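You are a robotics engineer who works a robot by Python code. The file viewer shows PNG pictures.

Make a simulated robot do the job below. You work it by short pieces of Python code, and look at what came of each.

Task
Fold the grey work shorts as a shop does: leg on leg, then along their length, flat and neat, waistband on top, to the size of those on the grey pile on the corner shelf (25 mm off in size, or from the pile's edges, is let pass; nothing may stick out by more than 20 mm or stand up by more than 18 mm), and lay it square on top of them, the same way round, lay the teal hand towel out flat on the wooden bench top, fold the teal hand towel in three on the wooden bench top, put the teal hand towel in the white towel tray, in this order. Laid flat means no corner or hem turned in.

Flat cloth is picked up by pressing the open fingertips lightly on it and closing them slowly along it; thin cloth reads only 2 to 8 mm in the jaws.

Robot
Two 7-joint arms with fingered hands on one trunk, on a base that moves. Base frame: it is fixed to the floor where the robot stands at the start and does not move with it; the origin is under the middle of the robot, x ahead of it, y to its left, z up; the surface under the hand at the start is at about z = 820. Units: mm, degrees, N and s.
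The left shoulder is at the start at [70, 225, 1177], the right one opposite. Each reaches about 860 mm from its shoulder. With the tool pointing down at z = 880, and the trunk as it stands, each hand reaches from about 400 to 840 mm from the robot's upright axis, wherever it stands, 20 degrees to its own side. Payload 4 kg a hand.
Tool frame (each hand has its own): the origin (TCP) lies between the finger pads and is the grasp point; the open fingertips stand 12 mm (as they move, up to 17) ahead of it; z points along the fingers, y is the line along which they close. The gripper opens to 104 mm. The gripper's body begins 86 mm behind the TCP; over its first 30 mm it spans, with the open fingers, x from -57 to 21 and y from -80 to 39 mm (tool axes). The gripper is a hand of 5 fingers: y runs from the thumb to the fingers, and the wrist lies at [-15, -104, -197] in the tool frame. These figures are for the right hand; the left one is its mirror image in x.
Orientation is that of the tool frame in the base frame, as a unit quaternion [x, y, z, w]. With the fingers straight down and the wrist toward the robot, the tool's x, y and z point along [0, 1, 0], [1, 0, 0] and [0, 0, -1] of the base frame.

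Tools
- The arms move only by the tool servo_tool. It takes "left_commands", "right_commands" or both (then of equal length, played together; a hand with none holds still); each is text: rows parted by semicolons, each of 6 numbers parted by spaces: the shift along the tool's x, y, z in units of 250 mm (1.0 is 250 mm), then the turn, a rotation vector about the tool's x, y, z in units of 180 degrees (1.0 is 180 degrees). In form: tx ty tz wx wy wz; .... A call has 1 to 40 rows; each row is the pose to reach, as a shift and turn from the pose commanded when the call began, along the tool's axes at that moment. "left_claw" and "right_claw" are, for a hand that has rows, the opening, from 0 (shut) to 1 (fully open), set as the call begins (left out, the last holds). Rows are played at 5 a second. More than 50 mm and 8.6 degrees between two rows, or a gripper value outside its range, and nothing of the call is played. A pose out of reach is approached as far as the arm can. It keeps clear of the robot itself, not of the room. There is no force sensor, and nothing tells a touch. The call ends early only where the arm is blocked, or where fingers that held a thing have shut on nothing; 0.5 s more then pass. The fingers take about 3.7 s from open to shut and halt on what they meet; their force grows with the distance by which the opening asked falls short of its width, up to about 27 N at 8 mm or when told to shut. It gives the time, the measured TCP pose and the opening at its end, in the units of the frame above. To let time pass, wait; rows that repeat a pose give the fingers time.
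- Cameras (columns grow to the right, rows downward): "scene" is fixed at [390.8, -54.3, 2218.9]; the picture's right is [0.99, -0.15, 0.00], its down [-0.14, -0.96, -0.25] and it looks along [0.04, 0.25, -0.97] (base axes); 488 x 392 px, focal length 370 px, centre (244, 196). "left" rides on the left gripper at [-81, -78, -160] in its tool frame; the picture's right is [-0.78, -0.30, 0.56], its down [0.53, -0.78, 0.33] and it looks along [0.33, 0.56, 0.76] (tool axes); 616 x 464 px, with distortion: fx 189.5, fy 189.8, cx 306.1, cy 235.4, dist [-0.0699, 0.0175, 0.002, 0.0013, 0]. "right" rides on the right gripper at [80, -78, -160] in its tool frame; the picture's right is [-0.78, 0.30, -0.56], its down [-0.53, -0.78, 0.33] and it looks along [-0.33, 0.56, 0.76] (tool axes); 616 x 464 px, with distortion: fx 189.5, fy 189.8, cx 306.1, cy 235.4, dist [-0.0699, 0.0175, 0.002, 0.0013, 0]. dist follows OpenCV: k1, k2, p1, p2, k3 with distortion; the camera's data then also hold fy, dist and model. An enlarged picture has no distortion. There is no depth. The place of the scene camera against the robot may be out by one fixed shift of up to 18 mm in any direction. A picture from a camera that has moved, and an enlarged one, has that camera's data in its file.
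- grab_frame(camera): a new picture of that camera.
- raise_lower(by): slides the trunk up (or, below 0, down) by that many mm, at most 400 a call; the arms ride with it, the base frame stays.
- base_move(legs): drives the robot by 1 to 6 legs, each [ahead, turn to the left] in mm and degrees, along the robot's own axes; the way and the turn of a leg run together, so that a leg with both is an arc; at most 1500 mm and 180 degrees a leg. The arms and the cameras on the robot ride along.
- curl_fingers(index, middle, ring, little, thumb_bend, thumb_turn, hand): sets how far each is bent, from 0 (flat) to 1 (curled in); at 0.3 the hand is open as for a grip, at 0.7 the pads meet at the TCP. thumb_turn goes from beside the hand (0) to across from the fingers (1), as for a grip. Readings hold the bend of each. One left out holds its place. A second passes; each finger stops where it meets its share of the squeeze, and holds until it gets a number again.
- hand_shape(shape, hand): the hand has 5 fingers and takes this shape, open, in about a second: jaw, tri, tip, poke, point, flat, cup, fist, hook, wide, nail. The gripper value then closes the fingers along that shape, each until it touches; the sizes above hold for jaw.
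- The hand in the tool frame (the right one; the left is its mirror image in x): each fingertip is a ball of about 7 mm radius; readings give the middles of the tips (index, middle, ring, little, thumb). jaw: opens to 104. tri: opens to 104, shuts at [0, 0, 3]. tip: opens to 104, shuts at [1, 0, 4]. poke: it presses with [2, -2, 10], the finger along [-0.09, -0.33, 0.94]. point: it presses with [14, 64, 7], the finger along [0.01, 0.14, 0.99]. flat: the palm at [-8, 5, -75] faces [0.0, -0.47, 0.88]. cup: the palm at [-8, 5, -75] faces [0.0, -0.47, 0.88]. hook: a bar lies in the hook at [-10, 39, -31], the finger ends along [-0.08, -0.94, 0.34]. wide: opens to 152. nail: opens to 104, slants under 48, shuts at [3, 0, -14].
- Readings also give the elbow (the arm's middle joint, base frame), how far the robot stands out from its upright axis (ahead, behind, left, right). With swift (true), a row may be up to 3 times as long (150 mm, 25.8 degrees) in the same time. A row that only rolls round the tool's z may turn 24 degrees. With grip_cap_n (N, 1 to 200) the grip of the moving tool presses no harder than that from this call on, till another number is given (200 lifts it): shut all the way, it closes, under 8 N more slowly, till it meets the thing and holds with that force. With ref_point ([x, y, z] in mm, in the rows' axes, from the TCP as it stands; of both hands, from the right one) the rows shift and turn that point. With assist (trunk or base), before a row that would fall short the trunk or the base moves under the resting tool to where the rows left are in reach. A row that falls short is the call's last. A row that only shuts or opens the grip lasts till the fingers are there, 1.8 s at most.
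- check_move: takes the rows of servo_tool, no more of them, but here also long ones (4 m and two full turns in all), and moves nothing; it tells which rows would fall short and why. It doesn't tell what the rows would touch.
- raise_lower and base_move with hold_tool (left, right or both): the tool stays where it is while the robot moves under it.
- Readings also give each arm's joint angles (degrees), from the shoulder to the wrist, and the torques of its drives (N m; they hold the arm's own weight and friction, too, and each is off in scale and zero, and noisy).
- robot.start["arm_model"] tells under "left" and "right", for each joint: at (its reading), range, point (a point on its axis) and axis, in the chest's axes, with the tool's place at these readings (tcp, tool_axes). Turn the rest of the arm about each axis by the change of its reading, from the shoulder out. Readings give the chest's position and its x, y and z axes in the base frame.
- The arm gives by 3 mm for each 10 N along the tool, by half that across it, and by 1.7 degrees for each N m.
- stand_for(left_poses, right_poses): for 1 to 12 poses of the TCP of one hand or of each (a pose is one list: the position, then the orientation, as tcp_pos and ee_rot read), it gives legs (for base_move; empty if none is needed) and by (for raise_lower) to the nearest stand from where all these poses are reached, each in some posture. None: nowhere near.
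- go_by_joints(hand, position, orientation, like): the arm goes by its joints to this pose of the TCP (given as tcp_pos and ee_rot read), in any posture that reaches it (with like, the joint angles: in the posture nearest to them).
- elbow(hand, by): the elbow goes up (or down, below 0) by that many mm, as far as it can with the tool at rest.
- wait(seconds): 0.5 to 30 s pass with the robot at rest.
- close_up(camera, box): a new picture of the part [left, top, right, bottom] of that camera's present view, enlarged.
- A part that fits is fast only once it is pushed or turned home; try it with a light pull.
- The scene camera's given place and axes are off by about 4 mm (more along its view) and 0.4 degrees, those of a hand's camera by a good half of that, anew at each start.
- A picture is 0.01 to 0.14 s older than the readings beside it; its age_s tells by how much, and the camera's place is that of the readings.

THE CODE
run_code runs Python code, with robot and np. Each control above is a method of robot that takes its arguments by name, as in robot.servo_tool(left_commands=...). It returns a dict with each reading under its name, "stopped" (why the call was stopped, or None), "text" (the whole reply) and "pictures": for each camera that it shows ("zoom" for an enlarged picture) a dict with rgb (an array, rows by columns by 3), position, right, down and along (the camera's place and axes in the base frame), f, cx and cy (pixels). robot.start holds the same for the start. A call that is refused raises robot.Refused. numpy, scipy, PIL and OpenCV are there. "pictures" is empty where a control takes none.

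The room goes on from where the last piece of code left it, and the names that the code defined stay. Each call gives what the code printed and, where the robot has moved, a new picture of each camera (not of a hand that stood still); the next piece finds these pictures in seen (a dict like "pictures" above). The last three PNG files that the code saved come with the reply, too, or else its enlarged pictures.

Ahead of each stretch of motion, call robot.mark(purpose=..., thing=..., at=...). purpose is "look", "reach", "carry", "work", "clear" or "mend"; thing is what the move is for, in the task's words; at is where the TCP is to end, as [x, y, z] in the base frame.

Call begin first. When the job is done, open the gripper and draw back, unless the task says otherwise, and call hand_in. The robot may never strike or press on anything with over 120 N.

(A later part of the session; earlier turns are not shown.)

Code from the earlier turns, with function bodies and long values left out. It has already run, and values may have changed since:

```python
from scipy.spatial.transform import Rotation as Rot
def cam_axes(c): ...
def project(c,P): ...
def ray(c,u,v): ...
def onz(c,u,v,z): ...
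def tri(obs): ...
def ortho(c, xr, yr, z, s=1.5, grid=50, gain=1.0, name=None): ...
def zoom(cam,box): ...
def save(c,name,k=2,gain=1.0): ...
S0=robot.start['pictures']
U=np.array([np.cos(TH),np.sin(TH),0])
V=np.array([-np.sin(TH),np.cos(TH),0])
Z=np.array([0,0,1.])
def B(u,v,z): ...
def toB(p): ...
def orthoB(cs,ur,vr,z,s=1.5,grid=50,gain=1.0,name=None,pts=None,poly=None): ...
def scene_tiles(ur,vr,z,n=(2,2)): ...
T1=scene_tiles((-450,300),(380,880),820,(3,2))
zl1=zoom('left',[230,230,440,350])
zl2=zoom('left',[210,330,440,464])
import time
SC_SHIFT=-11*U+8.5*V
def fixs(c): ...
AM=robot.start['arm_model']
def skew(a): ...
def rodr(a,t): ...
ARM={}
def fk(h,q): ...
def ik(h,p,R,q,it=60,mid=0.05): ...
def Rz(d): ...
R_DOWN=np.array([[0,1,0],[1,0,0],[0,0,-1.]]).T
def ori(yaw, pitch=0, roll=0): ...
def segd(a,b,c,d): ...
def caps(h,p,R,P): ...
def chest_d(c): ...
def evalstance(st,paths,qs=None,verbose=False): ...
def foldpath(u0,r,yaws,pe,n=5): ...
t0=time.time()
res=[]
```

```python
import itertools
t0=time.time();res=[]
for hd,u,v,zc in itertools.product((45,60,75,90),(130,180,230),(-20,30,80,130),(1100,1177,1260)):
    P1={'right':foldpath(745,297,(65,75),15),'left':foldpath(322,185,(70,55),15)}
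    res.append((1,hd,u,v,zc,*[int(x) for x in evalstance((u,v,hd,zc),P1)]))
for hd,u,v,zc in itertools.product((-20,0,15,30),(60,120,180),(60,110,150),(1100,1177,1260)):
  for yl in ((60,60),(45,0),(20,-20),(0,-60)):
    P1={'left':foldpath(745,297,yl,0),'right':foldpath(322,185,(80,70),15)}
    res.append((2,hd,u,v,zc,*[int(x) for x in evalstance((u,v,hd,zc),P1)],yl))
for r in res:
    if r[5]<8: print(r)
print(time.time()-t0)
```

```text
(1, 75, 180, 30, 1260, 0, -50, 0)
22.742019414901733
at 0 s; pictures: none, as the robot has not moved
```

```python
def rodv(a,t):
    K=skew(a); return np.eye(3)+np.sin(t)[:,None,None]*K+(1-np.cos(t))[:,None,None]*(K@K)
def pk1(a,p,q):
    pp=p-(p@a)[...,None]*a;qq=q-(q@a)[...,None]*a
    return np.arctan2(np.cross(pp,qq)@a,(pp*qq).sum(-1))
def dec3(a1,a2,a3,R):
    # R = rot(a1,t1)rot(a2,t2)rot(a3,t3); two branches
    q=R@a3;c=a1@a2;n=np.cross(a1,a2);out=[]
    al=(c*(a2@a3)-q@a1)/(c*c-1);be=(c*(q@a1)-a2@a3)/(c*c-1)
    g2=(1-al**2-be**2-2*al*be*c)/(n@n)
    for s in(1,-1):
        z=al[:,None]*a1+be[:,None]*a2+s*np.sqrt(np.maximum(g2,0))[:,None]*n
        t2=pk1(a2,np.broadcast_to(a3,z.shape),z);t1=pk1(a1,z,q)
        R3=np.swapaxes(rodv(a1,t1)@rodv(a2,t2),1,2)@R
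        x=np.cross(a3,[.3,.5,.8]);t3=pk1(a3,np.broadcast_to(x,z.shape),R3@x)
        out.append(np.stack([t1,t2,t3],1))
    return out
PSI=np.radians(np.arange(-180,180,6.))
def allik(h,p,R):
    A=ARM[h];S,E,W=A['pt'][1],A['pt'][3],A['pt'][5];ax=A['ax']
    Rt=R@A['R'].T;Wn=p+Rt@(W-A['tcp']);d=np.linalg.norm(Wn-S)
    l1=np.linalg.norm(E-S);l2=np.linalg.norm(W-E)
    if d>l1+l2-3 or d<200: return None,d
    q4=np.pi-np.arccos((l1*l1+l2*l2-d*d)/(2*l1*l2));t4=q4-(np.pi-np.arccos((l1*l1+l2*l2-np.sum((W-S)**2))/(2*l1*l2)))
    R4=rodr(ax[3],t4);W4=E+R4@(W-E)
    def fr(n,e):
        n=n/np.linalg.norm(n);e=e-(e@n)*n;e/=np.linalg.norm(e);return np.stack([n,e,np.cross(n,e)],1)
    F0=fr(W4-S,E-S);n=(Wn-S)/d;F1=fr(n,-Z)
    Rs=rodv(n,PSI*(1 if h=='left' else -1))@(F1@F0.T)
    El=S+Rs@(E-S);Rw=np.swapaxes(Rs@R4,1,2)@Rt
    lo,hi=A['rng'].T;sol=[]
    for a in dec3(ax[0],ax[1],ax[2],Rs):
        for bi,b in enumerate(dec3(ax[4],ax[5],ax[6],Rw)):
            q=np.c_[a,np.full(len(PSI),t4),b]+A['q0'];c=(lo+hi)/2
            q=(q-c+np.pi)%(2*np.pi)-np.pi+c
            m=np.degrees(np.minimum(q-lo,hi-q).min(1))
            for i in np.where(m>0)[0]: sol.append((np.degrees(PSI[i]),np.degrees(q[i]),El[i],Wn,m[i]))
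    return sol,d
def show(st,h,p,R):
    u,v,hd,zc=st;Rb=Rz(hd-25);o=B(u,v,zc);sol,d=allik(h,Rb.T@(p-o),Rb.T@R)
    if not sol: print(h,np.round(toB(p)),'none d',round(d));return
    for sg in(1,-1):
        s=[x for x in sol if x[1][5]*sg>0]
        if s:
            b=max(s,key=lambda x:x[4]);print(h,np.round(toB(p)),'d',round(d),'psi',sorted(set(int(round(x[0])) for x in s))[::max(1,len(s)//5)],'best',int(b[0]),np.round(b[1]),round(b[4]))
for h in('left','right'): show((0,0,25,1176.6),h,np.array(robot.start[h+'_tcp_pos']),Rot.from_quat(robot.start[h+'_ee_rot']).as_matrix())
st=(100,130,0,1177)
for h,pa in {'left':foldpath(745,297,(45,0),0),'right':foldpath(322,185,(80,70),15)}.items():
    for p,R in pa: show(st,h,p,R)
st=(180,30,70,1177)
for h,pa in {'right':foldpath(745,297,(65,75),15),'left':foldpath(322,185,(70,55),15)}.items():
    for p,R in pa: show(st,h,p,R)
```

```text
left [  93.  510. 1029.] d 253 psi [-174, -132, 30, 72, 114] best -168 [164.   5. 118. 141.  85.  43.  45.] 3
left [  93.  510. 1029.] d 253 psi [-174, -132, 30, 72, 114] best -168 [ 164.    5.  118.  141.  -95.  -43. -135.] 3
right [ 374.  234. 1111.] d 396 psi [-180, 96, 114, 132, 150, 168] best 119 [126.  11. -99. 111. -94.  82. -79.] 33
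right [ 374.  234. 1111.] d 396 psi [-180, 96, 114, 132, 150, 168] best 119 [126.  11. -99. 111.  86. -82. 101.] 33
left [745. 622. 832.] d 552 psi [-144, -108, -72, -6, 78, 114] best 108 [  84.   54. -108.   69. -125.   53. -100.] 39
left [745. 622. 832.] d 552 psi [-144, -90, -36, 18, 72, 126] best 96 [ 73.  55. -89.  69.  48. -59.  75.] 56
left [ 745.  474. 1008.] d 486 psi [-144, -12, 54, 84, 114] best 96 [ 100.   51. -100.   89. -119.   77. -104.] 38
left [ 745.  474. 1008.] d 486 psi [-144, -24, 18, 60, 102] best 96 [ 100.   51. -100.   89.   61.  -77.   76.] 38
left [ 745.  325. 1114.] d 495 psi [-6, 60, 84, 108, 132] best 108 [ 119.   33. -109.   86. -102.   78. -105.] 37
left [ 745.  325. 1114.] d 495 psi [-24, 42, 66, 90, 114, 138] best 108 [ 119.   33. -109.   86.   78.  -78.   75.] 37
left [ 745.  177. 1008.] d 505 psi [-6, 54, 78, 102, 126, 150] best 108 [ 105.   17. -106.   83. -112.   73.  -97.] 40
left [ 745.  177. 1008.] d 505 psi [-6, 24, 54, 84, 114, 144] best 108 [ 105.   17. -106.   83.   68.  -73.   83.] 40
left [745.  28. 832.] d 584 psi [54, 72, 90, 108, 126, 144] best 78 [  71.   -5.  -88.   56. -143.   68. -109.] 18
left [745.  28. 832.] d 584 psi [6, 30, 54, 78, 102, 126] best 78 [ 71.  -5. -88.  56.  37. -68.  71.] 18
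right [322. 510. 832.] none d 542
right [322. 418. 942.] d 434 psi [48, 60, 72, 84, 96] best 78 [  77.  -21.  -91.  102. -128.   71. -132.] 2
right [322. 418. 942.] d 434 psi [48, 60, 72, 84, 96] best 78 [ 77. -21. -91. 102.  52. -71.  48.] 2
right [ 322.  325. 1008.] d 346 psi [30, 54, 78, 102, 126, 150] best 102 [ 103.   -8.  -91.  122. -114.   62. -115.] 15
right [ 322.  325. 1008.] d 346 psi [30, 60, 90, 120, 150] best 102 [103.  -8. -91. 122.  66. -62.  65.] 15
right [322. 232. 942.] d 243 psi [18, 42, 66, 90, 114, 138] best 18 [  20.   -0.  -63.  143. -159.  105. -170.] 1
right [322. 232. 942.] d 243 psi [-24, 12, 48, 84, 120, 156] best -24 [ -13.  -22.  -52.  143.   -3. -111.  -32.] 1
right [322. 140. 832.] none d 232
right [745. 622. 832.] d 603 psi [-144, -102, -60, 42, 84, 126] best 119 [  87.   30. -122.   47.  -88.   31. -148.] 24
right [745. 622. 832.] d 603 psi [-144, -90, -36, 18, 72, 126] best 36 [ 55.  22. -28.  47.  29. -59.  10.] 45
right [ 745.  474. 1008.] d 466 psi [-150, -108, -36, 66, 108, 150] best 96 [ 106.   65. -106.   94. -105.   57. -143.] 29
right [ 745.  474. 1008.] d 466 psi [-150, -66, -12, 42, 96, 150] best 90 [ 96.  66. -93.  94.  72. -61.  36.] 50
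right [ 745.  325. 1114.] d 392 psi [-180, -138, -96, 54, 96] best 84 [   2.   97.   18.  112.  -91.   72. -155.] 17
right [ 745.  325. 1114.] d 392 psi [-180, -138, -96, 54, 96, 138] best 72 [ 65.  86. -38. 112.  83. -82.  24.] 32
right [ 745.  177. 1008.] d 307 psi [-180, -156, -132, -108, 126, 150] best -162 [153.  16. 115. 130.  93.  57.  35.] 14
right [ 745.  177. 1008.] d 307 psi [-180, -126, 42, 96, 156] best -162 [ 153.   16.  115.  130.  -87.  -57. -145.] 14
right [745.  28. 832.] d 382 psi [-180, -132, 24, 72, 144] best -150 [136.  61. 110. 114.  95.  78.   1.] 30
right [745.  28. 832.] d 382 psi [-114, 18, 42, 66, 114, 150] best 42 [-35.  10.  75. 114.  83. -82. -58.] 30
left [322. 510. 832.] d 400 psi [-18, 0, 72, 90, 108, 126, 144] best 108 [  90.   20. -118.  110. -140.   71.  -72.] 24
left [322. 510. 832.] d 400 psi [-18, 12, 42, 72, 102, 132] best 90 [  76.   25. -101.  110.   34.  -80.   95.] 34
left [322. 418. 942.] d 317 psi [-180, 66, 90, 114, 138, 162] best 90 [  86.   20.  -95.  128. -132.   96.  -77.] 16
left [322. 418. 942.] d 317 psi [-180, 66, 90, 114, 138, 162] best 90 [ 86.  20. -95. 128.  48. -96. 103.] 16
left [ 322.  325. 1008.] d 277 psi [-180, 96, 114, 132, 150, 168] best 96 [  98.    9.  -89.  136. -115.  104.  -63.] 8
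left [ 322.  325. 1008.] d 277 psi [-180, 96, 114, 132, 150, 168] best 96 [  98.    9.  -89.  136.   65. -104.  117.] 8
left [322. 232. 942.] d 259 psi [-42, -30, -18, 102, 114, 126] best -29 [ -25.  -19.  -74.  140.  117.   97. -166.] 4
left [322. 232. 942.] d 259 psi [-42, -30, -18, 102, 114, 126] best -29 [-25. -19. -74. 140. -63. -97.  14.] 4
left [322. 140. 832.] d 328 psi [-78, -60, -42, -24, -6] best -54 [ -45.    1.  -72.  126.  103.   62. -137.] 18
left [322. 140. 832.] d 328 psi [-78, -60, -42, -24, -6] best -54 [-45.   1. -72. 126. -77. -62.  43.] 18
at 0 s; pictures: none, as the robot has not moved
```

```python
def cands(st,h,p,R,psi=(10,130)):
    u,v,hd,zc=st;Rb=Rz(hd-25);o=B(u,v,zc);pc=Rb.T@(p-o);Rc=Rb.T@R
    sol,d=allik(h,pc,Rc);out=[]
    if not sol: return out
    for ps,q,E,W,m in sol:
        if q[5]*(1 if h=='right' else -1)<0 or not psi[0]<=ps<=psi[1] or q[1]>100: continue
        P=np.zeros((7,3));P[1]=ARM[h]['pt'][1];P[3]=E;P[5]=W
        C=caps(h,pc,Rc,P);cd=min(chest_d(c) for c in C[1:])
        out.append((min(m,cd/2,(637-d)/2),ps,q,C))
    out.sort(key=lambda x:-x[0]);return out
def score(st,paths,verbose=False):
    w=1e9;n=len(next(iter(paths.values())))
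    for i in range(n):
        bs={}
        for h in paths:
            c=cands(st,h,*paths[h][i])
            if not c:
                if verbose: print(i,h,'none');continue
                return -99
            bs[h]=c[0];w=min(w,c[0][0])
            if verbose: print(i,h,round(c[0][0]),round(c[0][1]),np.round(c[0][2]))
        if len(bs)==2:
            dd=min(segd(a[0],a[1],b[0],b[1])-a[2]-b[2] for a in bs['left'][3] for b in bs['right'][3]);w=min(w,dd/2)
            if verbose: print('  arms',round(dd))
    return w
PA={'right':foldpath(752,300,(75,80),30),'left':foldpath(322,188,(75,65),30)}
h1={h:PA[h][:3] for h in PA};h2={h:PA[h][2:] for h in PA}
t0=time.time();res=[]
for hd,u,v,zc in itertools.product((45,55,65,75),(130,170,210),(70,110,150),(1120,1177,1260,1340)):
    s1=score((u,v,hd,zc),h1)
    if s1<=0: continue
    for bk in (120,200,280):
        s2=score((u-bk*np.cos(np.radians(hd)),v-bk*np.sin(np.radians(hd)),hd,zc),h2)
        res.append((round(min(s1,s2),1),round(s1),round(s2),hd,u,v,zc,bk))
res.sort(reverse=True)
for r in res[:20]: print(r)
print(time.time()-t0)
```

```text
(np.float64(6.3), 6, 8, 75, 210, 70, 1260, 280)
(np.float64(6.3), 6, 7, 75, 210, 70, 1120, 280)
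(np.float64(6.3), 6, 6, 75, 210, 70, 1260, 200)
(np.float64(5.6), 6, 7, 75, 210, 70, 1177, 280)
(np.float64(5.5), 6, 10, 75, 210, 70, 1340, 280)
(np.float64(5.5), 6, 10, 75, 210, 70, 1340, 200)
(np.float64(4.0), 4, 12, 65, 130, 110, 1260, 200)
(np.float64(3.7), 4, 15, 75, 130, 70, 1260, 200)
(np.float64(3.7), 4, 12, 75, 130, 70, 1260, 280)
(np.float64(3.7), 4, 8, 75, 130, 70, 1260, 120)
(np.float64(2.9), 3, 14, 65, 170, 70, 1260, 200)
(np.float64(2.9), 3, 7, 65, 170, 70, 1260, 120)
(np.float64(1.3), 3, 1, 65, 210, 70, 1120, 280)
(np.float64(1.3), 1, 13, 75, 170, 70, 1340, 280)
(np.float64(1.3), 1, 13, 75, 170, 70, 1340, 200)
(np.float64(1.3), 1, 12, 75, 170, 70, 1120, 280)
(np.float64(1.3), 1, 3, 75, 170, 70, 1340, 120)
(np.float64(1.1), 3, 1, 65, 170, 70, 1260, 280)
(np.float64(1.1), 1, 13, 65, 210, 70, 1260, 280)
(np.float64(1.1), 1, 9, 65, 210, 70, 1260, 200)
2.270005941390991
at 0 s; pictures: none, as the robot has not moved
```

```python
for st in [(150,110,65,1240),(150,130,55,1240),(190,90,70,1240)]:
    print(st);score(st,h1,True)
    u,v,hd,zc=st;bk=200
    score((u-bk*np.cos(np.radians(hd)),v-bk*np.sin(np.radians(hd)),hd,zc),h2,True)
```

```text
(150, 110, 65, 1240)
0 right 12 18 [  47.   17.   -7.   46. -151.   57.  160.]
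0 left 29 96 [  75.   15. -115.  110.   31.  -86.  121.]
  arms 155
1 right 10 108 [ 116.   67. -130.   95.  -92.   38. -162.]
1 left 17 108 [  96.    2. -115.  127.   54.  -94.  138.]
  arms 176
2 right none
2 left 1 96 [  92.  -10.  -98.  131.   65. -113.  144.]
0 right 16 12 [  61.   32.    4.   67. -145.   99.  156.]
0 left 28 108 [ 101.    5. -106.  108.   61.  -85.  112.]
  arms 155
1 right 26 108 [ 19.  97. -38.  95. -57.  22. 146.]
1 left 10 108 [  92.  -13. -116.  114.   43. -102.  136.]
  arms 137
2 right 48 42 [-18.  31.  48.  77. -81.  64. 100.]
2 left 5 12 [  9.  -5. -91.  96. -58. -97.  82.]
  arms 118
(150, 130, 55, 1240)
0 right 6 12 [  55.    6.  -10.   33. -154.   52.  155.]
0 left 25 102 [  79.   21. -122.  119.   33.  -90.  134.]
  arms 146
1 right 10 12 [  41.   18.    2.   90. -150.   97.  162.]
1 left 10 102 [  91.    8. -113.  134.   54. -104.  147.]
  arms 131
2 right 0 24 [  38.   41.   10.  108. -122.  111.  172.]
2 left -3 102 [  98.  -10. -100.  135.   75. -111.  159.]
  arms 76
0 right 20 12 [  70.   25.   -4.   54. -144.   93.  150.]
0 left 29 114 [ 106.    7. -111.  112.   66.  -86.  124.]
  arms 139
1 right 32 102 [ 101.   80. -115.   85.  -55.   30.  140.]
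1 left 8 108 [  92.  -13. -116.  113.   49. -107.  143.]
  arms 134
2 right 39 24 [  2.  31.  44.  66. -94.  75.  97.]
2 left 5 12 [   9.   -9.  -90.   90.  -59. -104.   86.]
  arms 76
(190, 90, 70, 1240)
0 right 16 120 [  82.   39. -121.   57.  -91.   21. -156.]
0 left 32 96 [  75.   18. -115.  111.   28.  -83.  115.]
  arms 247
1 right 21 102 [ 113.   74. -124.  103. -104.   44. -151.]
1 left 14 96 [  86.   10. -109.  130.   44. -100.  126.]
  arms 180
2 right 3 72 [ -50.   77.   71.  120.  -94.   75. -169.]
2 left 1 96 [  92.   -6.  -98.  137.   62. -112.  140.]
  arms 69
0 right 9 12 [  54.   33.    8.   81. -147.  104.  163.]
0 left 31 108 [ 102.   10. -107.  113.   58.  -82.  108.]
  arms 180
1 right 22 12 [  12.   29.   43.  108. -129.   93.  150.]
1 left 14 108 [  92.   -7. -118.  122.   37. -101.  134.]
  arms 118
2 right 41 36 [-22.  18.  57.  91. -89.  67. 105.]
2 left 5 12 [  9.   5. -92. 106. -58. -93.  80.]
  arms 117
at 0 s; pictures: none, as the robot has not moved
```

```python
BR={'left':-1,'right':-1}
def cands(st,h,p,R,psi=(10,130)):
    u,v,hd,zc=st;Rb=Rz(hd-25);o=B(u,v,zc);pc=Rb.T@(p-o);Rc=Rb.T@R
    sol,d=allik(h,pc,Rc);out=[]
    if not sol: return out
    for ps,q,E,W,m in sol:
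        if q[5]*BR[h]<0 or not psi[0]<=ps<=psi[1] or q[1]>100: continue
        P=np.zeros((7,3));P[1]=ARM[h]['pt'][1];P[3]=E;P[5]=W
        C=caps(h,pc,Rc,P);cd=min(chest_d(c) for c in C[1:])
        out.append((min(m,cd/2,(637-d)/1.5),ps,q,C))
    out.sort(key=lambda x:-x[0]);return out
def foldpath(u0,r,yaws,pe,n=7):
    out=[]
    for k in range(n):
        s=k/(n-1);a=np.pi*s
        rr=r*(1-0.13*np.sin(2*a)**2-0.03*np.sin(a)**2)
        out.append((B(u0,325+rr*np.cos(a),832+rr*np.sin(a)),ori(yaws[0]+(yaws[1]-yaws[0])*s,pe*s)))
    return out
PA={'right':foldpath(752,300,(75,80),35),'left':foldpath(322,188,(75,65),35)}
t0=time.time();res=[]
for k in (2,3):
  h1={h:PA[h][:k+1] for h in PA};h2={h:PA[h][k:] for h in PA}
  for hd,u,v,zc in itertools.product((45,55,65,75),(130,170,210),(70,110,150),(1177,1260,1340)):
    s1=score((u,v,hd,zc),h1)
    if s1<=3: continue
    for bk in (200,280,340):
        s2=score((u-bk*np.cos(np.radians(hd)),v-bk*np.sin(np.radians(hd)),hd,zc),h2)
        res.append((round(float(min(s1,s2)),1),round(s1),round(s2),hd,u,v,zc,bk,k))
res.sort(reverse=True)
for r in res[:20]: print(r)
print(time.time()-t0)
r=robot.check_move(right_commands='0 0.4 0 0 0 0; 0 1.6 0 0 0 0');print(r['text'])
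r=robot.check_move(right_commands='1.4 -0.5 0.2 0 0 0',left_commands='0 0 0 0 0 0');print(r['text'])
```

```text
(15.1, 15, 17, 75, 210, 70, 1340, 200, 2)
(11.8, 12, 12, 75, 170, 110, 1340, 200, 2)
(11.3, 11, 14, 75, 170, 110, 1260, 280, 2)
(9.8, 10, 10, 75, 210, 70, 1260, 280, 2)
(8.6, 12, 9, 75, 170, 110, 1340, 280, 2)
(7.8, 8, 25, 75, 210, 110, 1340, 280, 2)
(7.8, 8, 16, 75, 210, 110, 1260, 280, 2)
(7.8, 8, 11, 75, 210, 110, 1340, 200, 2)
(7.1, 7, 12, 65, 210, 110, 1340, 200, 2)
(6.1, 10, 6, 75, 130, 70, 1260, 200, 2)
(5.9, 6, 9, 75, 210, 70, 1177, 280, 2)
(4.6, 5, 13, 75, 130, 110, 1340, 200, 2)
(4.1, 15, 4, 75, 210, 70, 1340, 280, 2)
(3.9, 4, 8, 65, 170, 70, 1260, 200, 2)
(3.3, 3, 10, 65, 130, 150, 1340, 200, 2)
(0.9, 17, 1, 75, 170, 70, 1260, 200, 2)
(-0.6, 4, -1, 65, 210, 70, 1260, 200, 2)
(-1.9, 8, -2, 65, 130, 110, 1260, 200, 2)
(-2.8, 12, -3, 75, 170, 110, 1177, 280, 2)
(-4.3, 10, -4, 75, 210, 70, 1260, 200, 2)
4.068868160247803
right hand would fall short: row 2 (row 2: the arm is stretched; short by 94.0 mm and 0.0 degrees; no clear posture reaches the last pose from here; it does with the base 200.0 mm ahead and 0.0 to the left; with assist the robot looks for a place from which the rows are in reach)
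right fingertips at the last pose, as now bent (base frame): [[895.0, 59.0, 1108.0], [896.0, 42.0, 1107.0], [896.0, 25.0, 1111.0], [894.0, 10.0, 1130.0], [778.0, 53.0, 1109.0]]
right hand would fall short: row 1 (row 1: the arm would meet the robot's body; short by 199.0 mm and 0.0 degrees; no clear posture reaches the last pose from here; with assist the robot looks for a place from which the rows are in reach)
left fingertips at the last pose, as now bent (base frame): [[358.0, 416.0, 1027.0], [359.0, 433.0, 1026.0], [360.0, 450.0, 1030.0], [357.0, 465.0, 1049.0], [241.0, 422.0, 1028.0]]
right fingertips at the last pose, as now bent (base frame): [[371.0, 410.0, 1059.0], [372.0, 393.0, 1058.0], [372.0, 376.0, 1062.0], [370.0, 361.0, 1081.0], [254.0, 404.0, 1060.0]]
at 0 s; pictures: scene
```

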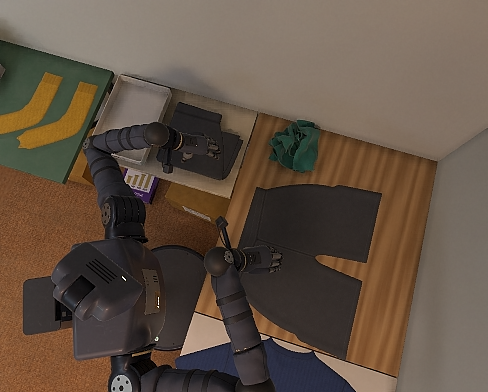

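```python
def mast_u(st):
    u,v,hd,zc=st;a=np.radians(hd)
    return max(u+x*np.cos(a)-y*np.sin(a) for x in(-260,-110) for y in(-75,75))
def arc(st,d,t):
    u,v,hd,zc=st
    ch=d if abs(t)<1e-6 else d*2*np.sin(np.radians(t)/2)/np.radians(t)
    a=np.radians(hd+t/2);return (u+ch*np.cos(a),v+ch*np.sin(a),hd+t,zc)
def objA(x,opt,k,verbose=False):
    hd,u,v,zc,bk,tn,yh0,yh1,yw0,yw1=x
    hh,hw=('right','left') if opt==1 else ('left','right')
    PA={hh:foldpath(748,300,(yh0,yh1),30),hw:foldpath(328,188,(yw0,yw1),30)}
    s1=(u,v,hd,zc);s2=arc(s1,-bk,tn)
    pen=max(0,mast_u(s1)-185)+max(0,mast_u(s2)-185)+max(0,v-140)+max(0,s2[1]-140)
    a=score(s1,{h:PA[h][:k+1] for h in PA},verbose)
    if a<-50: return -200-pen
    b=score(s2,{h:PA[h][k:] for h in PA},verbose)
    return min(a,b,18)-pen*0.5-0.002*sum((y-90)**2 for y in(yh0,yh1,yw0,yw1))-0.005*abs(bk)-0.01*abs(zc-1177)
rng=np.random.default_rng(0)
def optim(f,x0,sg,n):
    x=np.array(x0,float);b=f(x)
    for i in range(n):
        y=x+np.array(sg)*rng.normal(size=len(x))*(rng.random(len(x))<0.4)*rng.choice([1,.4]);c=f(y)
        if c>b:x,b=y,c
    return x,b
t0=time.time()
for opt,k,x0 in[(1,2,[70,150,120,1280,220,0,70,80,70,60]),(1,3,[70,150,100,1320,220,0,70,80,70,60]),(2,3,[15,100,130,1200,100,-20,55,30,70,50])]:
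    x,b=optim(lambda x:objA(x,opt,k),x0,[6,20,15,30,30,8,8,8,8,8],500);print(opt,k,np.round(x),round(b,1),time.time()-t0)
```

```text
1 2 [  74.  136.  101. 1258.  259.   12.   85.   89.   62.   59.] 12.0 26.933756828308105
1 3 [  72.  105.   54. 1121.  211.   -7.   70.   89.   53.   50.] 6.2 52.16856241226196
2 3 [  14.  114.  114. 1219.   -4.  -42.   76.   70.   89.   95.] -16.6 63.48054599761963
at 0 s; pictures: none, as the robot has not moved
```

```python
from scipy.spatial.transform import Slerp
LAST=dict(robot.start);CMD={}
def meas(h,r=None):
    r=r or LAST; return np.array(r[h+'_tcp_pos'],float),Rot.from_quat(r[h+'_ee_rot']).as_matrix()
def sync(hs=('left','right')):
    for h in hs: CMD[h]=meas(h)
sync()
def upd(r):
    for k,v in r.items():
        if k not in('pictures','text'): LAST[k]=v
    return r
def stance():
    x,y,hd=LAST['robot x, y, heading'];c=toB(LAST['chest position']);a=np.array(LAST['chest axes'][0])
    return (c[0],c[1],np.degrees(np.arctan2(a[1],a[0]))+25,c[2])
def rowstr(base,poses):
    p0,R0=base
    return '; '.join(' '.join('%.5f'%x for x in np.r_[R0.T@(p-p0)/250,Rot.from_matrix(R0.T@R).as_rotvec()/np.pi]) for p,R in poses)
def emul(st,pose):
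    s0=stance();Rb=Rz(st[2]-25);Rc=Rz(s0[2]-25);p,R=pose
    return Rc@Rb.T@(p-B(st[0],st[1],st[3]))+B(s0[0],s0[1],s0[3]),Rc@Rb.T@R
def chk(**paths):
    r=robot.check_move(**{h+'_commands':rowstr(CMD[h],paths[h]) for h in paths})
    print('\n'.join(l for l in r['text'].split('\n') if 'fingertips' not in l));return r
S1=(136,101,74,1258);S2=arc(S1,-260,12);print(S2,mast_u(S1),mast_u(S2))
PA={'right':foldpath(748,300,(85,89),30),'left':foldpath(328,188,(65,60),30)}
score(S1,{h:PA[h][:3] for h in PA},True);score(S2,{h:PA[h][2:] for h in PA},True)
def up(pose,dz): return (pose[0]+dz*Z,pose[1])
pl=[emul(S1,up(PA['left'][0],150))]+[emul(S1,p) for p in PA['left'][:3]]+[emul(arc(S1,-130,6),PA['left'][2])]+[emul(S2,p) for p in PA['left'][2:]]
away=(np.array([450,-400,1100.]),ori(25))
chk(left=[CMD['left']]+pl,right=[away]*(len(pl)+1))
```

```text
(np.float64(90.9339467381001), np.float64(-154.58228854613614), 86, 1258) 177.77451805550402 158.07803839573313
0 right 20 12 [ 42.  23.   8.  44.  33. -60. -39.]
0 left 34 72 [ 57.  11. -97.  99.  18. -81.  88.]
  arms 142
1 right 64 72 [ 39.  63. -35.  80.  74. -51.  -7.]
1 left 27 96 [  81.    4. -112.  114.   31.  -87.  112.]
  arms 199
2 right 43 54 [  3.  62.  20. 101.  73. -70. -11.]
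2 left 17 102 [  90.   -6. -112.  124.   38.  -98.  125.]
  arms 117
0 right 22 12 [ 57.  42.  10.  46.  40. -73. -36.]
0 left 17 78 [ 74.  -6. -89.  74.  31. -65.  67.]
  arms 175
1 right 59 72 [ -7.  81.  23.  81.  92. -54. -17.]
1 left 19 78 [ 74.  -4. -90.  94.  24. -79.  78.]
  arms 202
2 right 44 42 [-21.  49.  60.  96.  81. -71. -32.]
2 left 17 60 [ 55.  -6. -90. 104.   1. -90.  76.]
  arms 139
3 right 41 36 [-25.  31.  71.  94.  87. -74. -56.]
3 left 17 30 [ 26.  -5. -86. 104. -30. -83.  64.]
  arms 118
4 right 39 42 [-27.  24.  69.  72. 101. -73. -88.]
4 left 17 12 [  9.  -3. -86.  94. -52. -66.  71.]
  arms 135
left hand would fall short: row 2, 3, 4, 5, 6, 7, 8, 9, 10, 11 (row 2: joint 4 at its end (1 is at the shoulder); short by 506.0 mm and 8.0 degrees; another posture of the arm reaches the last pose; with assist the robot looks for a place from which the rows are in reach)
at 0 s; pictures: scene
```

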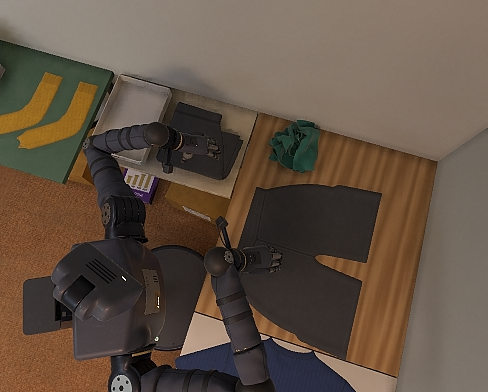

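```python
via=[(np.array([450,330,960.]),ori(25))]
chk(left=via+pl,right=[away]*(len(pl)+1))
print([np.round(p[0]) for p in pl])
```

```text
every row is in reach
[array([449., -71., 901.]), array([449., -71., 751.]), array([408., -82., 835.]), array([ 348., -100.,  894.]), array([ 465., -142.,  894.]), array([ 578., -197.,  894.]), array([ 495., -203.,  933.]), array([ 413., -209.,  894.]), array([ 350., -213.,  835.]), array([ 308., -216.,  751.])]
at 0 s; pictures: scene
```

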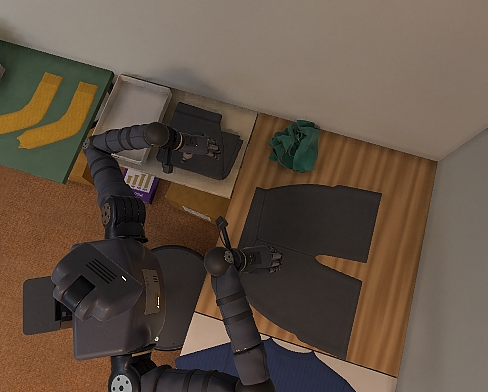

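```python
def brief(r):
    print('t',r.get('t'),'stopped',r.get('stopped'),'stance',np.round(stance(),1))
    for h in('left','right'):
        p,R=meas(h);print(' ',h,np.round(toB(p),1),'dcmd',np.round(toB(p-CMD[h][0]),1),'w',LAST[h+'_grip_width'],'q',LAST[h+'_joint angles'],'elb',np.round(toB(LAST[h+'_elbow'])))
def mark(pu,th,p): robot.mark(purpose=pu,thing=th,at=[float(round(x,1)) for x in p])
mark('reach','grey work shorts',B(750,622,830))
t0=time.time()
r=upd(robot.raise_lower(by=81));print(r['text'][:300])
r=upd(robot.base_move(legs=[[94,0],[85,49.2]]));sync();brief(r);print(r['text']);print(time.time()-t0)
```

```text
t: 1.5
left_tcp_pos: [300.3, 423.0, 1109.7]
left_ee_rot: [0.708, 0.706, -0.001, -0.001]
left_grip_width: 103.7
left_shape: jaw
left_bend: [0.3, 0.3, 0.3, 0.3, 0.3, 0.97]
left_fingertips: [[-5.7, 57.9, 2.2], [10.5, 58.8, 3.8], [28.2, 59.8, -0.2], [43.4, 57.0, -19.6], [-0.1, -59.0, 1.4]]
left_joint an
t 5.3 stopped None stance [ 139.3  104.2   74.6 1256.6]
  left [-188.   505.3 1110.1] dcmd [0. 0. 0.] w 103.7 q [-42.1, 54.4, 75.2, 141.0, 81.5, -91.3, 16.1] elb [-359.  195. 1122.]
  right [ 203.9  540.1 1191.8] dcmd [0. 0. 0.] w 103.7 q [110.5, 11.0, -84.1, 111.1, -104.2, 98.2, -81.7] elb [ 499.  395. 1373.]
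t: 5.3
left_tcp_pos: [43.2, 537.4, 1110.1]
left_ee_rot: [0.346, 0.938, -0.001, 0.0]
left_grip_width: 103.7
left_shape: jaw
left_bend: [0.3, 0.3, 0.3, 0.3, 0.3, 0.97]
left_fingertips: [[-5.7, 57.9, 2.2], [10.5, 58.8, 3.8], [28.2, 59.8, -0.2], [43.4, 57.0, -19.6], [-0.1, -59.0, 1.4]]
left_joint angles: [-42.1, 54.4, 75.2, 141.0, 81.5, -91.3, 16.1]
left_joint torques: [-0.23, 10.68, 5.25, -0.65, -0.28, 0.71, 0.07]
left_elbow: [-243.0, 328.0, 1122.0]
right_tcp_pos: [413.0, 403.3, 1191.8]
right_ee_rot: [0.346, 0.938, -0.001, 0.0]
right_grip_width: 103.7
right_shape: jaw
right_bend: [0.3, 0.3, 0.3, 0.3, 0.3, 0.97]
right_fingertips: [[5.3, 57.6, 3.0], [-11.1, 59.0, 4.7], [-27.2, 59.6, 0.4], [-42.1, 56.7, -18.7], [0.1, -58.5, 1.1]]
right_joint angles: [110.5, 11.0, -84.1, 111.1, -104.2, 98.2, -81.7]
right_joint torques: [14.72, 2.06, 5.65, -2.88, -0.96, 0.07, 0.03]
right_elbow: [619.0, 147.0, 1373.0]
trunk travel left (down, up): [-752.0, 188.0]
robot x, y, heading: [171.5, 38.9, 49.7]
stands out: [510.0, 270.0, 570.0, 330.0]
chest position: [170.3, 35.6, 1256.6]
chest axes: [[0.6485, 0.7612, -0.0003], [-0.7612, 0.6485, -0.0005], [-0.0001, 0.0006, 1.0]]
4.624755620956421
at 5 s; pictures: scene, right, left
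```

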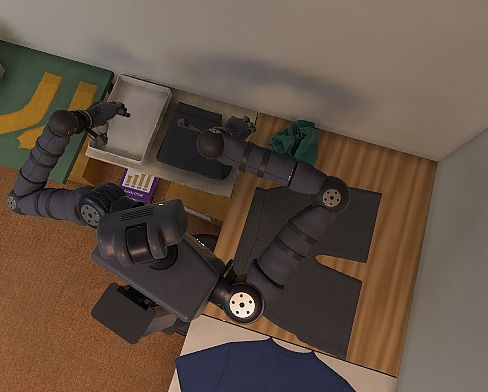

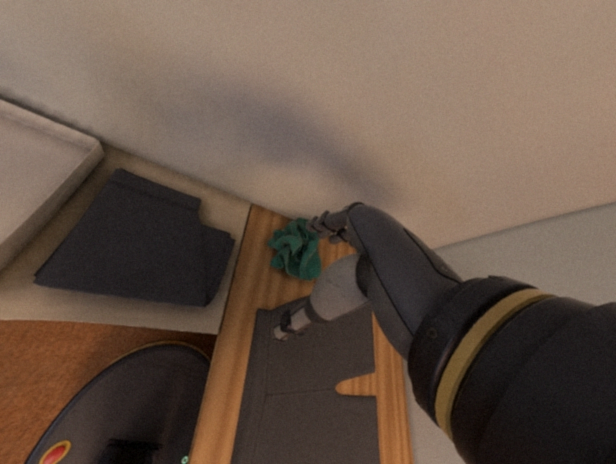

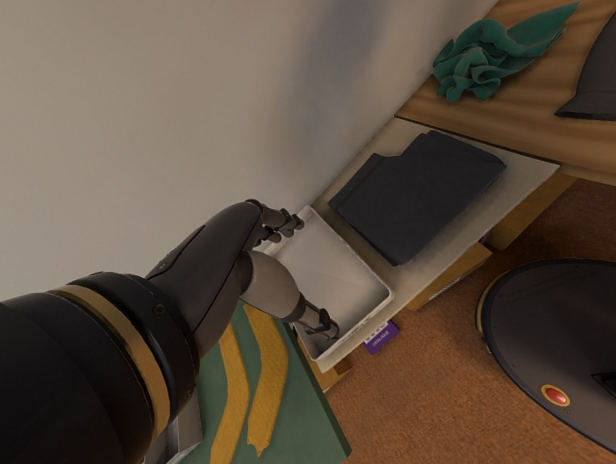

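```python
P1=dict(seen)
zR=zoom('right',[20,150,260,340]);zL=zoom('left',[315,105,525,275]);zT=zoom('left',[250,190,420,380])
orthoB([P1['right'],zR],(-450,400),(380,880),845,s=1.4,gain=1.8,name='a.png')
orthoB([P1['left'],zL,zT],(-450,400),(380,880),845,s=1.4,gain=1.8,name='b.png')
T2=[fixs(c) for c in scene_tiles((-450,400),(380,880),845,(3,2))]
orthoB(T2,(-450,400),(380,880),845,s=1.4,gain=1.8,name='c.png')
```

```text
at 5 s; pictures: a.png, b.png, c.png
```

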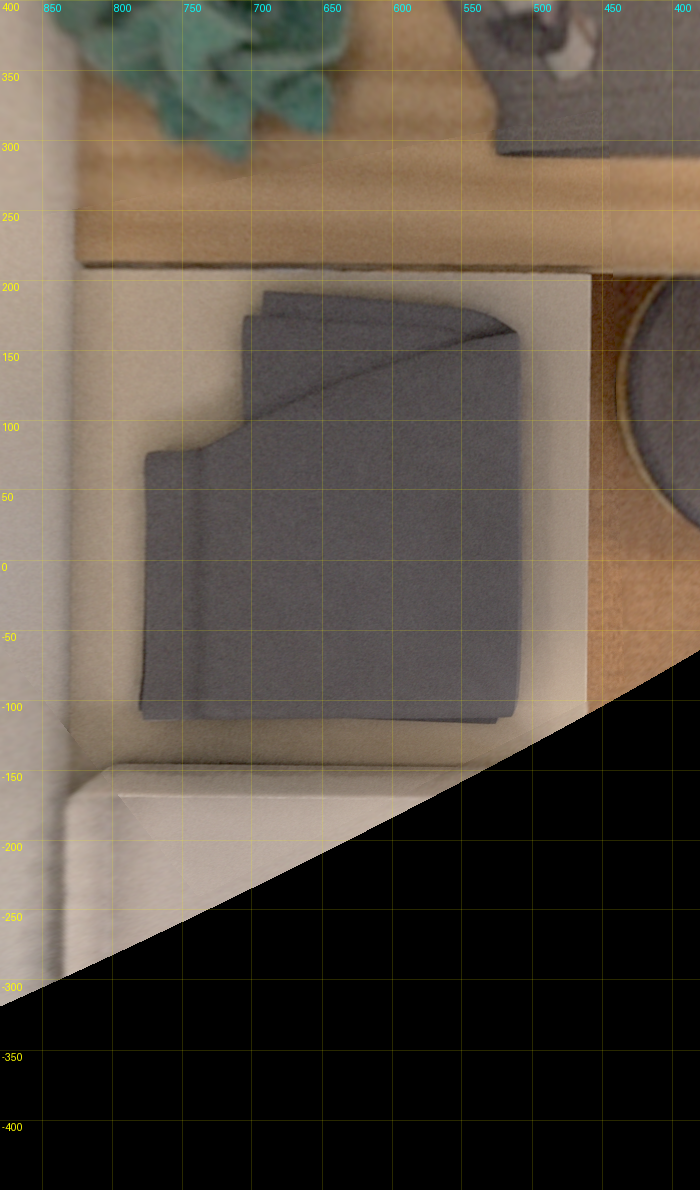

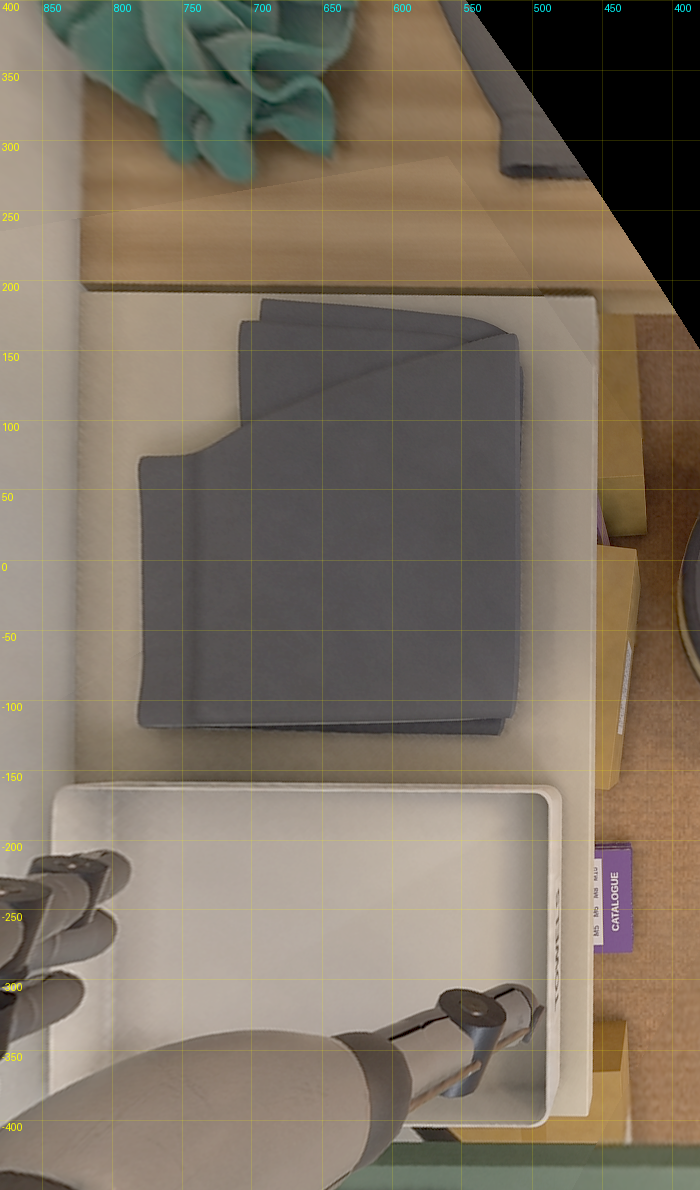

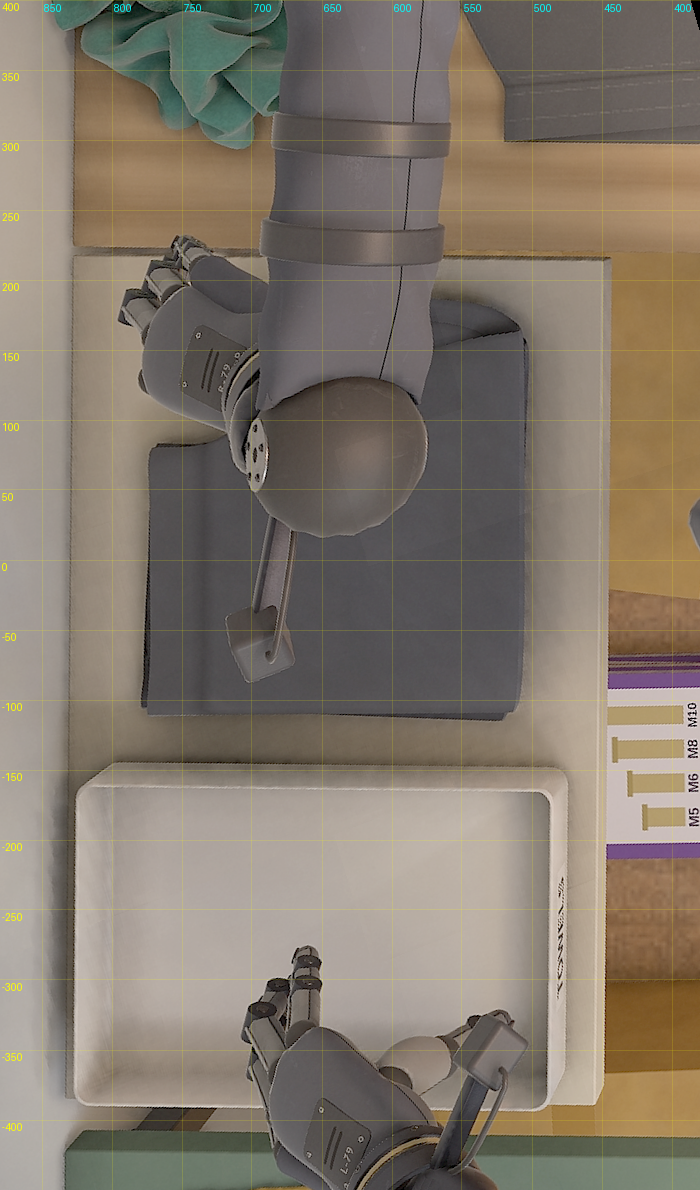

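```python
PILE=dict(u=(-116,191),v=(509,778),z=846)
def world_fk(h,q,st=None):
    st=st or stance();Rb=Rz(st[2]-25);o=B(st[0],st[1],st[3]);p,R,P,_=fk(h,np.radians(q))
    return Rb@p+o,Rb@R,P@Rb.T+o
preR=(B(744,598,940),ori(85))
c=cands(stance(),'right',*preR)
for x in sorted(c,key=lambda x:x[1])[::2]: print(round(x[0]),round(x[1]),np.round(x[2]))
qt=[x for x in c if abs(x[1]-60)<1][0][2];q0=np.array(LAST['right_joint angles'])
for s in np.linspace(0,1,9):
    p,R,P=world_fk('right',q0+(qt-q0)*s);print(np.round(toB(p)),np.round(toB(R[:,2]),2),'wrist',np.round(toB(P[5])),'elbow',np.round(toB(P[3])))
```

```text
34 12 [ 38.  26.  13.  70.  31. -81. -30.]
38 24 [ 37.  33.   3.  70.  40. -77. -24.]
43 36 [ 37.  39.  -7.  70.  48. -72. -18.]
49 48 [ 39.  46. -18.  70.  56. -66. -14.]
55 60 [ 43.  52. -31.  70.  64. -60. -10.]
60 72 [ 50.  57. -47.  70.  72. -53.  -7.]
60 84 [ 61.  61. -66.  70.  80. -46.  -5.]
59 96 [ 75.  62. -88.  70.  90. -39.  -4.]
37 108 [  88.   61. -110.   70.  100.  -32.   -5.]
17 120 [ 100.   58. -130.   70.  113.  -26.   -9.]
[ 204.  540. 1192.] [-0. -0. -1.] wrist [ 191.  435. 1390.] elbow [ 498.  395. 1373.]
[ 131.  509. 1202.] [-0.58 -0.33 -0.74] wrist [ 238.  481. 1397.] elbow [ 529.  395. 1328.]
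[  97.  521. 1289.] [-0.93 -0.35 -0.09] wrist [ 298.  523. 1388.] elbow [ 556.  387. 1283.]
[ 150.  599. 1392.] [-0.83  0.02  0.56] wrist [ 368.  558. 1364.] elbow [ 581.  370. 1240.]
[ 293.  710. 1428.] [-0.32  0.54  0.78] wrist [ 445.  580. 1327.] elbow [ 603.  345. 1201.]
[ 481.  790. 1360.] [0.28 0.85 0.45] wrist [ 525.  586. 1280.] elbow [ 621.  313. 1167.]
[ 643.  792. 1211.] [ 0.6   0.77 -0.21] wrist [ 604.  573. 1229.] elbow [ 637.  277. 1140.]
[ 732.  715. 1049.] [ 0.47  0.41 -0.79] wrist [ 680.  541. 1180.] elbow [ 650.  237. 1122.]
[744. 598. 940.] [ 0.  0. -1.] wrist [ 750.  493. 1137.] elbow [ 661.  196. 1113.]
at 5 s; pictures: none, as the robot has not moved
```

```python
wpR=(B(690,440,1040),ori(75))
c=cands(stance(),'right',*wpR)
for ps in (60,84):
  qt=[x for x in c if abs(x[1]-ps)<1][0][2];print(np.round(qt))
  for s in np.linspace(0,1,9):
    p,R,P=world_fk('right',q0+(qt-q0)*s);print(np.round(toB(p)),np.round(toB(R[:,2]),2),'wrist',np.round(toB(P[5])),'elbow',np.round(toB(P[3])))
```

```text
[ -1.  64.  16. 115.  61. -78.  16.]
[ 204.  540. 1192.] [-0. -0. -1.] wrist [ 191.  435. 1390.] elbow [ 498.  395. 1373.]
[ 115.  477. 1213.] [-0.67 -0.37 -0.65] wrist [ 248.  458. 1392.] elbow [ 538.  396. 1300.]
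[ 102.  465. 1328.] [-0.91 -0.38  0.15] wrist [ 320.  479. 1377.] elbow [ 572.  376. 1228.]
[ 197.  525. 1435.] [-0.62  0.04  0.78] wrist [ 399.  489. 1345.] elbow [ 600.  336. 1165.]
[ 365.  610. 1450.] [-0.04  0.57  0.82] wrist [ 476.  481. 1305.] elbow [ 621.  282. 1116.]
[ 537.  656. 1365.] [0.43 0.84 0.33] wrist [ 547.  455. 1267.] elbow [ 637.  219. 1086.]
[ 656.  633. 1230.] [ 0.56  0.76 -0.34] wrist [ 605.  415. 1240.] elbow [ 650.  154. 1078.]
[ 703.  551. 1108.] [ 0.36  0.43 -0.83] wrist [ 649.  372. 1230.] elbow [ 659.   95. 1089.]
[ 690.  440. 1040.] [-0.  0. -1.] wrist [ 677.  335. 1237.] elbow [ 668.   49. 1117.]
[-26.  83.  28. 115.  70. -60.  25.]
[ 204.  540. 1192.] [-0. -0. -1.] wrist [ 191.  435. 1390.] elbow [ 498.  395. 1373.]
[ 134.  481. 1203.] [-0.69 -0.38 -0.62] wrist [ 267.  468. 1383.] elbow [ 550.  391. 1282.]
[ 141.  481. 1299.] [-0.93 -0.3   0.19] wrist [ 358.  491. 1349.] elbow [ 592.  354. 1197.]
[ 250.  544. 1375.] [-0.63  0.2   0.75] wrist [ 452.  490. 1297.] elbow [ 623.  291. 1132.]
[ 420.  611. 1364.] [-0.07  0.71  0.7 ] wrist [ 538.  462. 1246.] elbow [ 646.  212. 1096.]
[ 582.  627. 1281.] [0.37 0.91 0.19] wrist [ 605.  415. 1212.] elbow [ 661.  134. 1093.]
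[ 689.  587. 1176.] [ 0.49  0.77 -0.41] wrist [ 652.  368. 1204.] elbow [ 673.   70. 1120.]
[ 722.  517. 1090.] [ 0.32  0.42 -0.85] wrist [ 676.  338. 1217.] elbow [ 683.   32. 1166.]
[ 690.  440. 1040.] [-0. -0. -1.] wrist [ 677.  335. 1237.] elbow [ 692.   26. 1219.]
at 5 s; pictures: none, as the robot has not moved
```

```python
wpR=(B(715,470,1020),ori(78))
c=cands(stance(),'right',*wpR);qt=[x for x in c if abs(x[1]-66)<1][0][2];print(np.round(qt))
mark('reach','grey work shorts',B(744,605,835))
try:
    r=upd(robot.go_by_joints(hand='right',position=wpR[0].tolist(),orientation=Rot.from_matrix(wpR[1]).as_quat().tolist(),like=qt.tolist()));sync();brief(r);print(r['text'][:200])
except robot.Refused as e: print('refused',e)
```

```text
[  8.  68.   3. 105.  65. -70.  11.]
t 10.0 stopped None stance [ 139.8  103.9   74.6 1256.1]
  left [-187.6  504.9 1110.5] dcmd [0. 0. 0.] w 103.7 q [-42.1, 54.5, 75.3, 141.0, 81.6, -91.4, 16.2] elb [-359.  195. 1122.]
  right [ 715.3  469.8 1019.8] dcmd [0. 0. 0.] w 103.7 q [7.7, 68.0, 3.2, 105.4, 64.9, -69.3, 10.3] elb [ 680.   65. 1138.]
t: 10.0
left_tcp_pos: [43.4, 536.9, 1110.5]
left_ee_rot: [0.346, 0.938, -0.001, 0.0]
left_grip_width: 103.7
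left_shape: jaw
left_bend: [0.3, 0.3, 0.3, 0.3, 0.3, 0.97]
left_fingertips: [[-5.7, 57.9, 2.
at 10 s; pictures: scene, right
```

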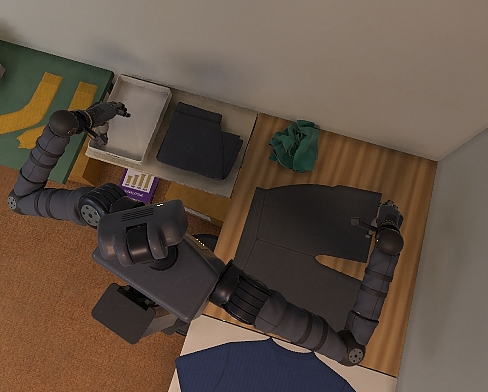

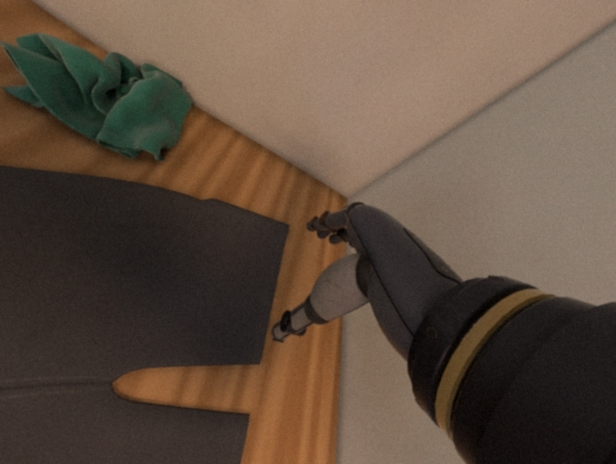

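```python
from scipy.interpolate import PchipInterpolator, CubicSpline
from scipy.spatial.transform import RotationSpline
REF_PILE=[fixs(c) for c in scene_tiles((-450,300),(380,880),845,(3,2))]
def dense(start,wps,n=400,knots=None):
    ps=np.array([start[0]]+[w[0] for w in wps]);Rs=Rot.from_matrix(np.array([start[1]]+[w[1] for w in wps]))
    k=np.arange(len(ps),dtype=float) if knots is None else knots
    s=np.linspace(0,k[-1],n)
    P=PchipInterpolator(k,ps@np.stack([U,V,Z],1))(s)@np.stack([U,V,Z]) if len(ps)>2 else ps[0]+(ps[1]-ps[0])*(s/k[-1])[:,None]
    return P,Slerp(k,Rs)(s)
def plan(paths,step=36,ang=7,ease=True,nmin=1):
    # paths: hand -> way points (same count); common timing
    m=len(next(iter(paths.values())));seg=np.full(m,1e-3)
    for h,w in paths.items():
        a=[CMD[h]]+list(w)
        for i in range(m):
            seg[i]=max(seg[i],np.linalg.norm(a[i+1][0]-a[i][0])/step,np.degrees(Rot.from_matrix(a[i][1].T@a[i+1][1]).magnitude())/ang)
    kn=np.r_[0,np.cumsum(seg)];D={h:dense(CMD[h],w,2000,kn) for h,w in paths.items()}
    c=np.zeros(1999)+1e-9
    for h,(P,R) in D.items():
        c=np.maximum(c,np.maximum(np.linalg.norm(np.diff(P,axis=0),axis=1)/step,np.degrees((R[:-1].inv()*R[1:]).magnitude())/ang))
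    c=np.r_[0,np.cumsum(c)];T=c[-1]
    n=max(nmin,int(np.ceil(T+(1.2 if ease and T>1 else 0))));w=np.ones(n)
    if ease and n>2: w[0]=0.55;w[-1]=0.4
    tt=np.cumsum(w)/w.sum()*T;idx=np.minimum(np.searchsorted(c,tt-1e-9),1999);idx[-1]=1999
    return {h:[(P[i],R[i].as_matrix()) for i in idx] for h,(P,R) in D.items()}
def play(rows,claw=None,quiet=False,**kw):
    n=len(next(iter(rows.values())));r=None
    for a in range(0,n,40):
        args={h+'_commands':rowstr(CMD[h],rows[h][a:a+40]) for h in rows}
        if claw and a==0: args.update({h+'_claw':float(c) for h,c in claw.items()})
        r=upd(robot.servo_tool(**args,**kw))
        for h in rows: CMD[h]=rows[h][min(n,a+40)-1]
        short=[l for l in r['text'].split('\n') if 'short' in l or 'block' in l or 'trunk' in l and 'travel' not in l]
        if r['stopped'] or short:
            print('!!',r['stopped'],short);brief(r)
            if r['stopped'] or any('short' in l for l in short): raise RuntimeError('stopped')
    if not quiet: brief(r)
    return r
def go(paths,claw=None,step=36,ang=7,check=True,quiet=False,ease=True,nmin=1,**kw):
    rows=plan(paths,step,ang,ease,nmin)
    if check:
        n=len(next(iter(rows.values())));k=int(np.ceil(n/40))
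        r=robot.check_move(**{h+'_commands':rowstr(CMD[h],rows[h][::-1][::k][::-1]) for h in rows})
        if 'every row is in reach' not in r['text']:
            print(r['text']);raise RuntimeError('check failed')
    return play(rows,claw,quiet,**kw)
def fromrobot(x,y,z):
    st=stance();return Rz(st[2]-25)@np.array([x,y,0.])+B(st[0],st[1],z)
gR=(B(745,601,885),ori(85));gL=(B(330,489,885),ori(70))
mid=(CMD['right'][0]*0.6+gR[0]*0.4,ori(81));mid2=(B(743,590,925),ori(85))
go({'left':[(fromrobot(450,320,1050),ori(74)),(B(290,520,960),ori(71)),gL],'right':[mid,mid2,gR]},claw={'left':0.48,'right':0.48},step=42)
print(LAST['left_fingertips'],LAST['right_fingertips'])
```

```text
t 14.9 stopped None stance [ 140.   103.7   74.6 1256.2]
  left [330.6 489.  884.4] dcmd [ 0.6  0.  -0.6] w 49.8 q [38.7, 5.8, -74.9, 106.4, 3.7, -98.8, 72.2] elb [ -16.  438. 1002.]
  right [745.4 600.7 884.5] dcmd [ 0.4 -0.3 -0.5] w 49.8 q [36.9, 43.3, -20.3, 63.9, 56.5, -58.8, -16.9] elb [ 632.  209. 1072.]
[[-6.2, 31.7, 3.5], [11.1, 32.2, 3.6], [26.9, 32.4, 0.0], [43.9, 34.7, -11.7], [-0.4, -33.2, 3.3]] [[5.7, 32.1, 3.8], [-11.2, 31.4, 4.3], [-26.5, 33.0, 0.3], [-43.7, 34.9, -12.0], [0.2, -33.4, 1.9]]
at 15 s; pictures: scene, right, left, 049_zoom.png, 050_zoom.png, 051_zoom.png
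```

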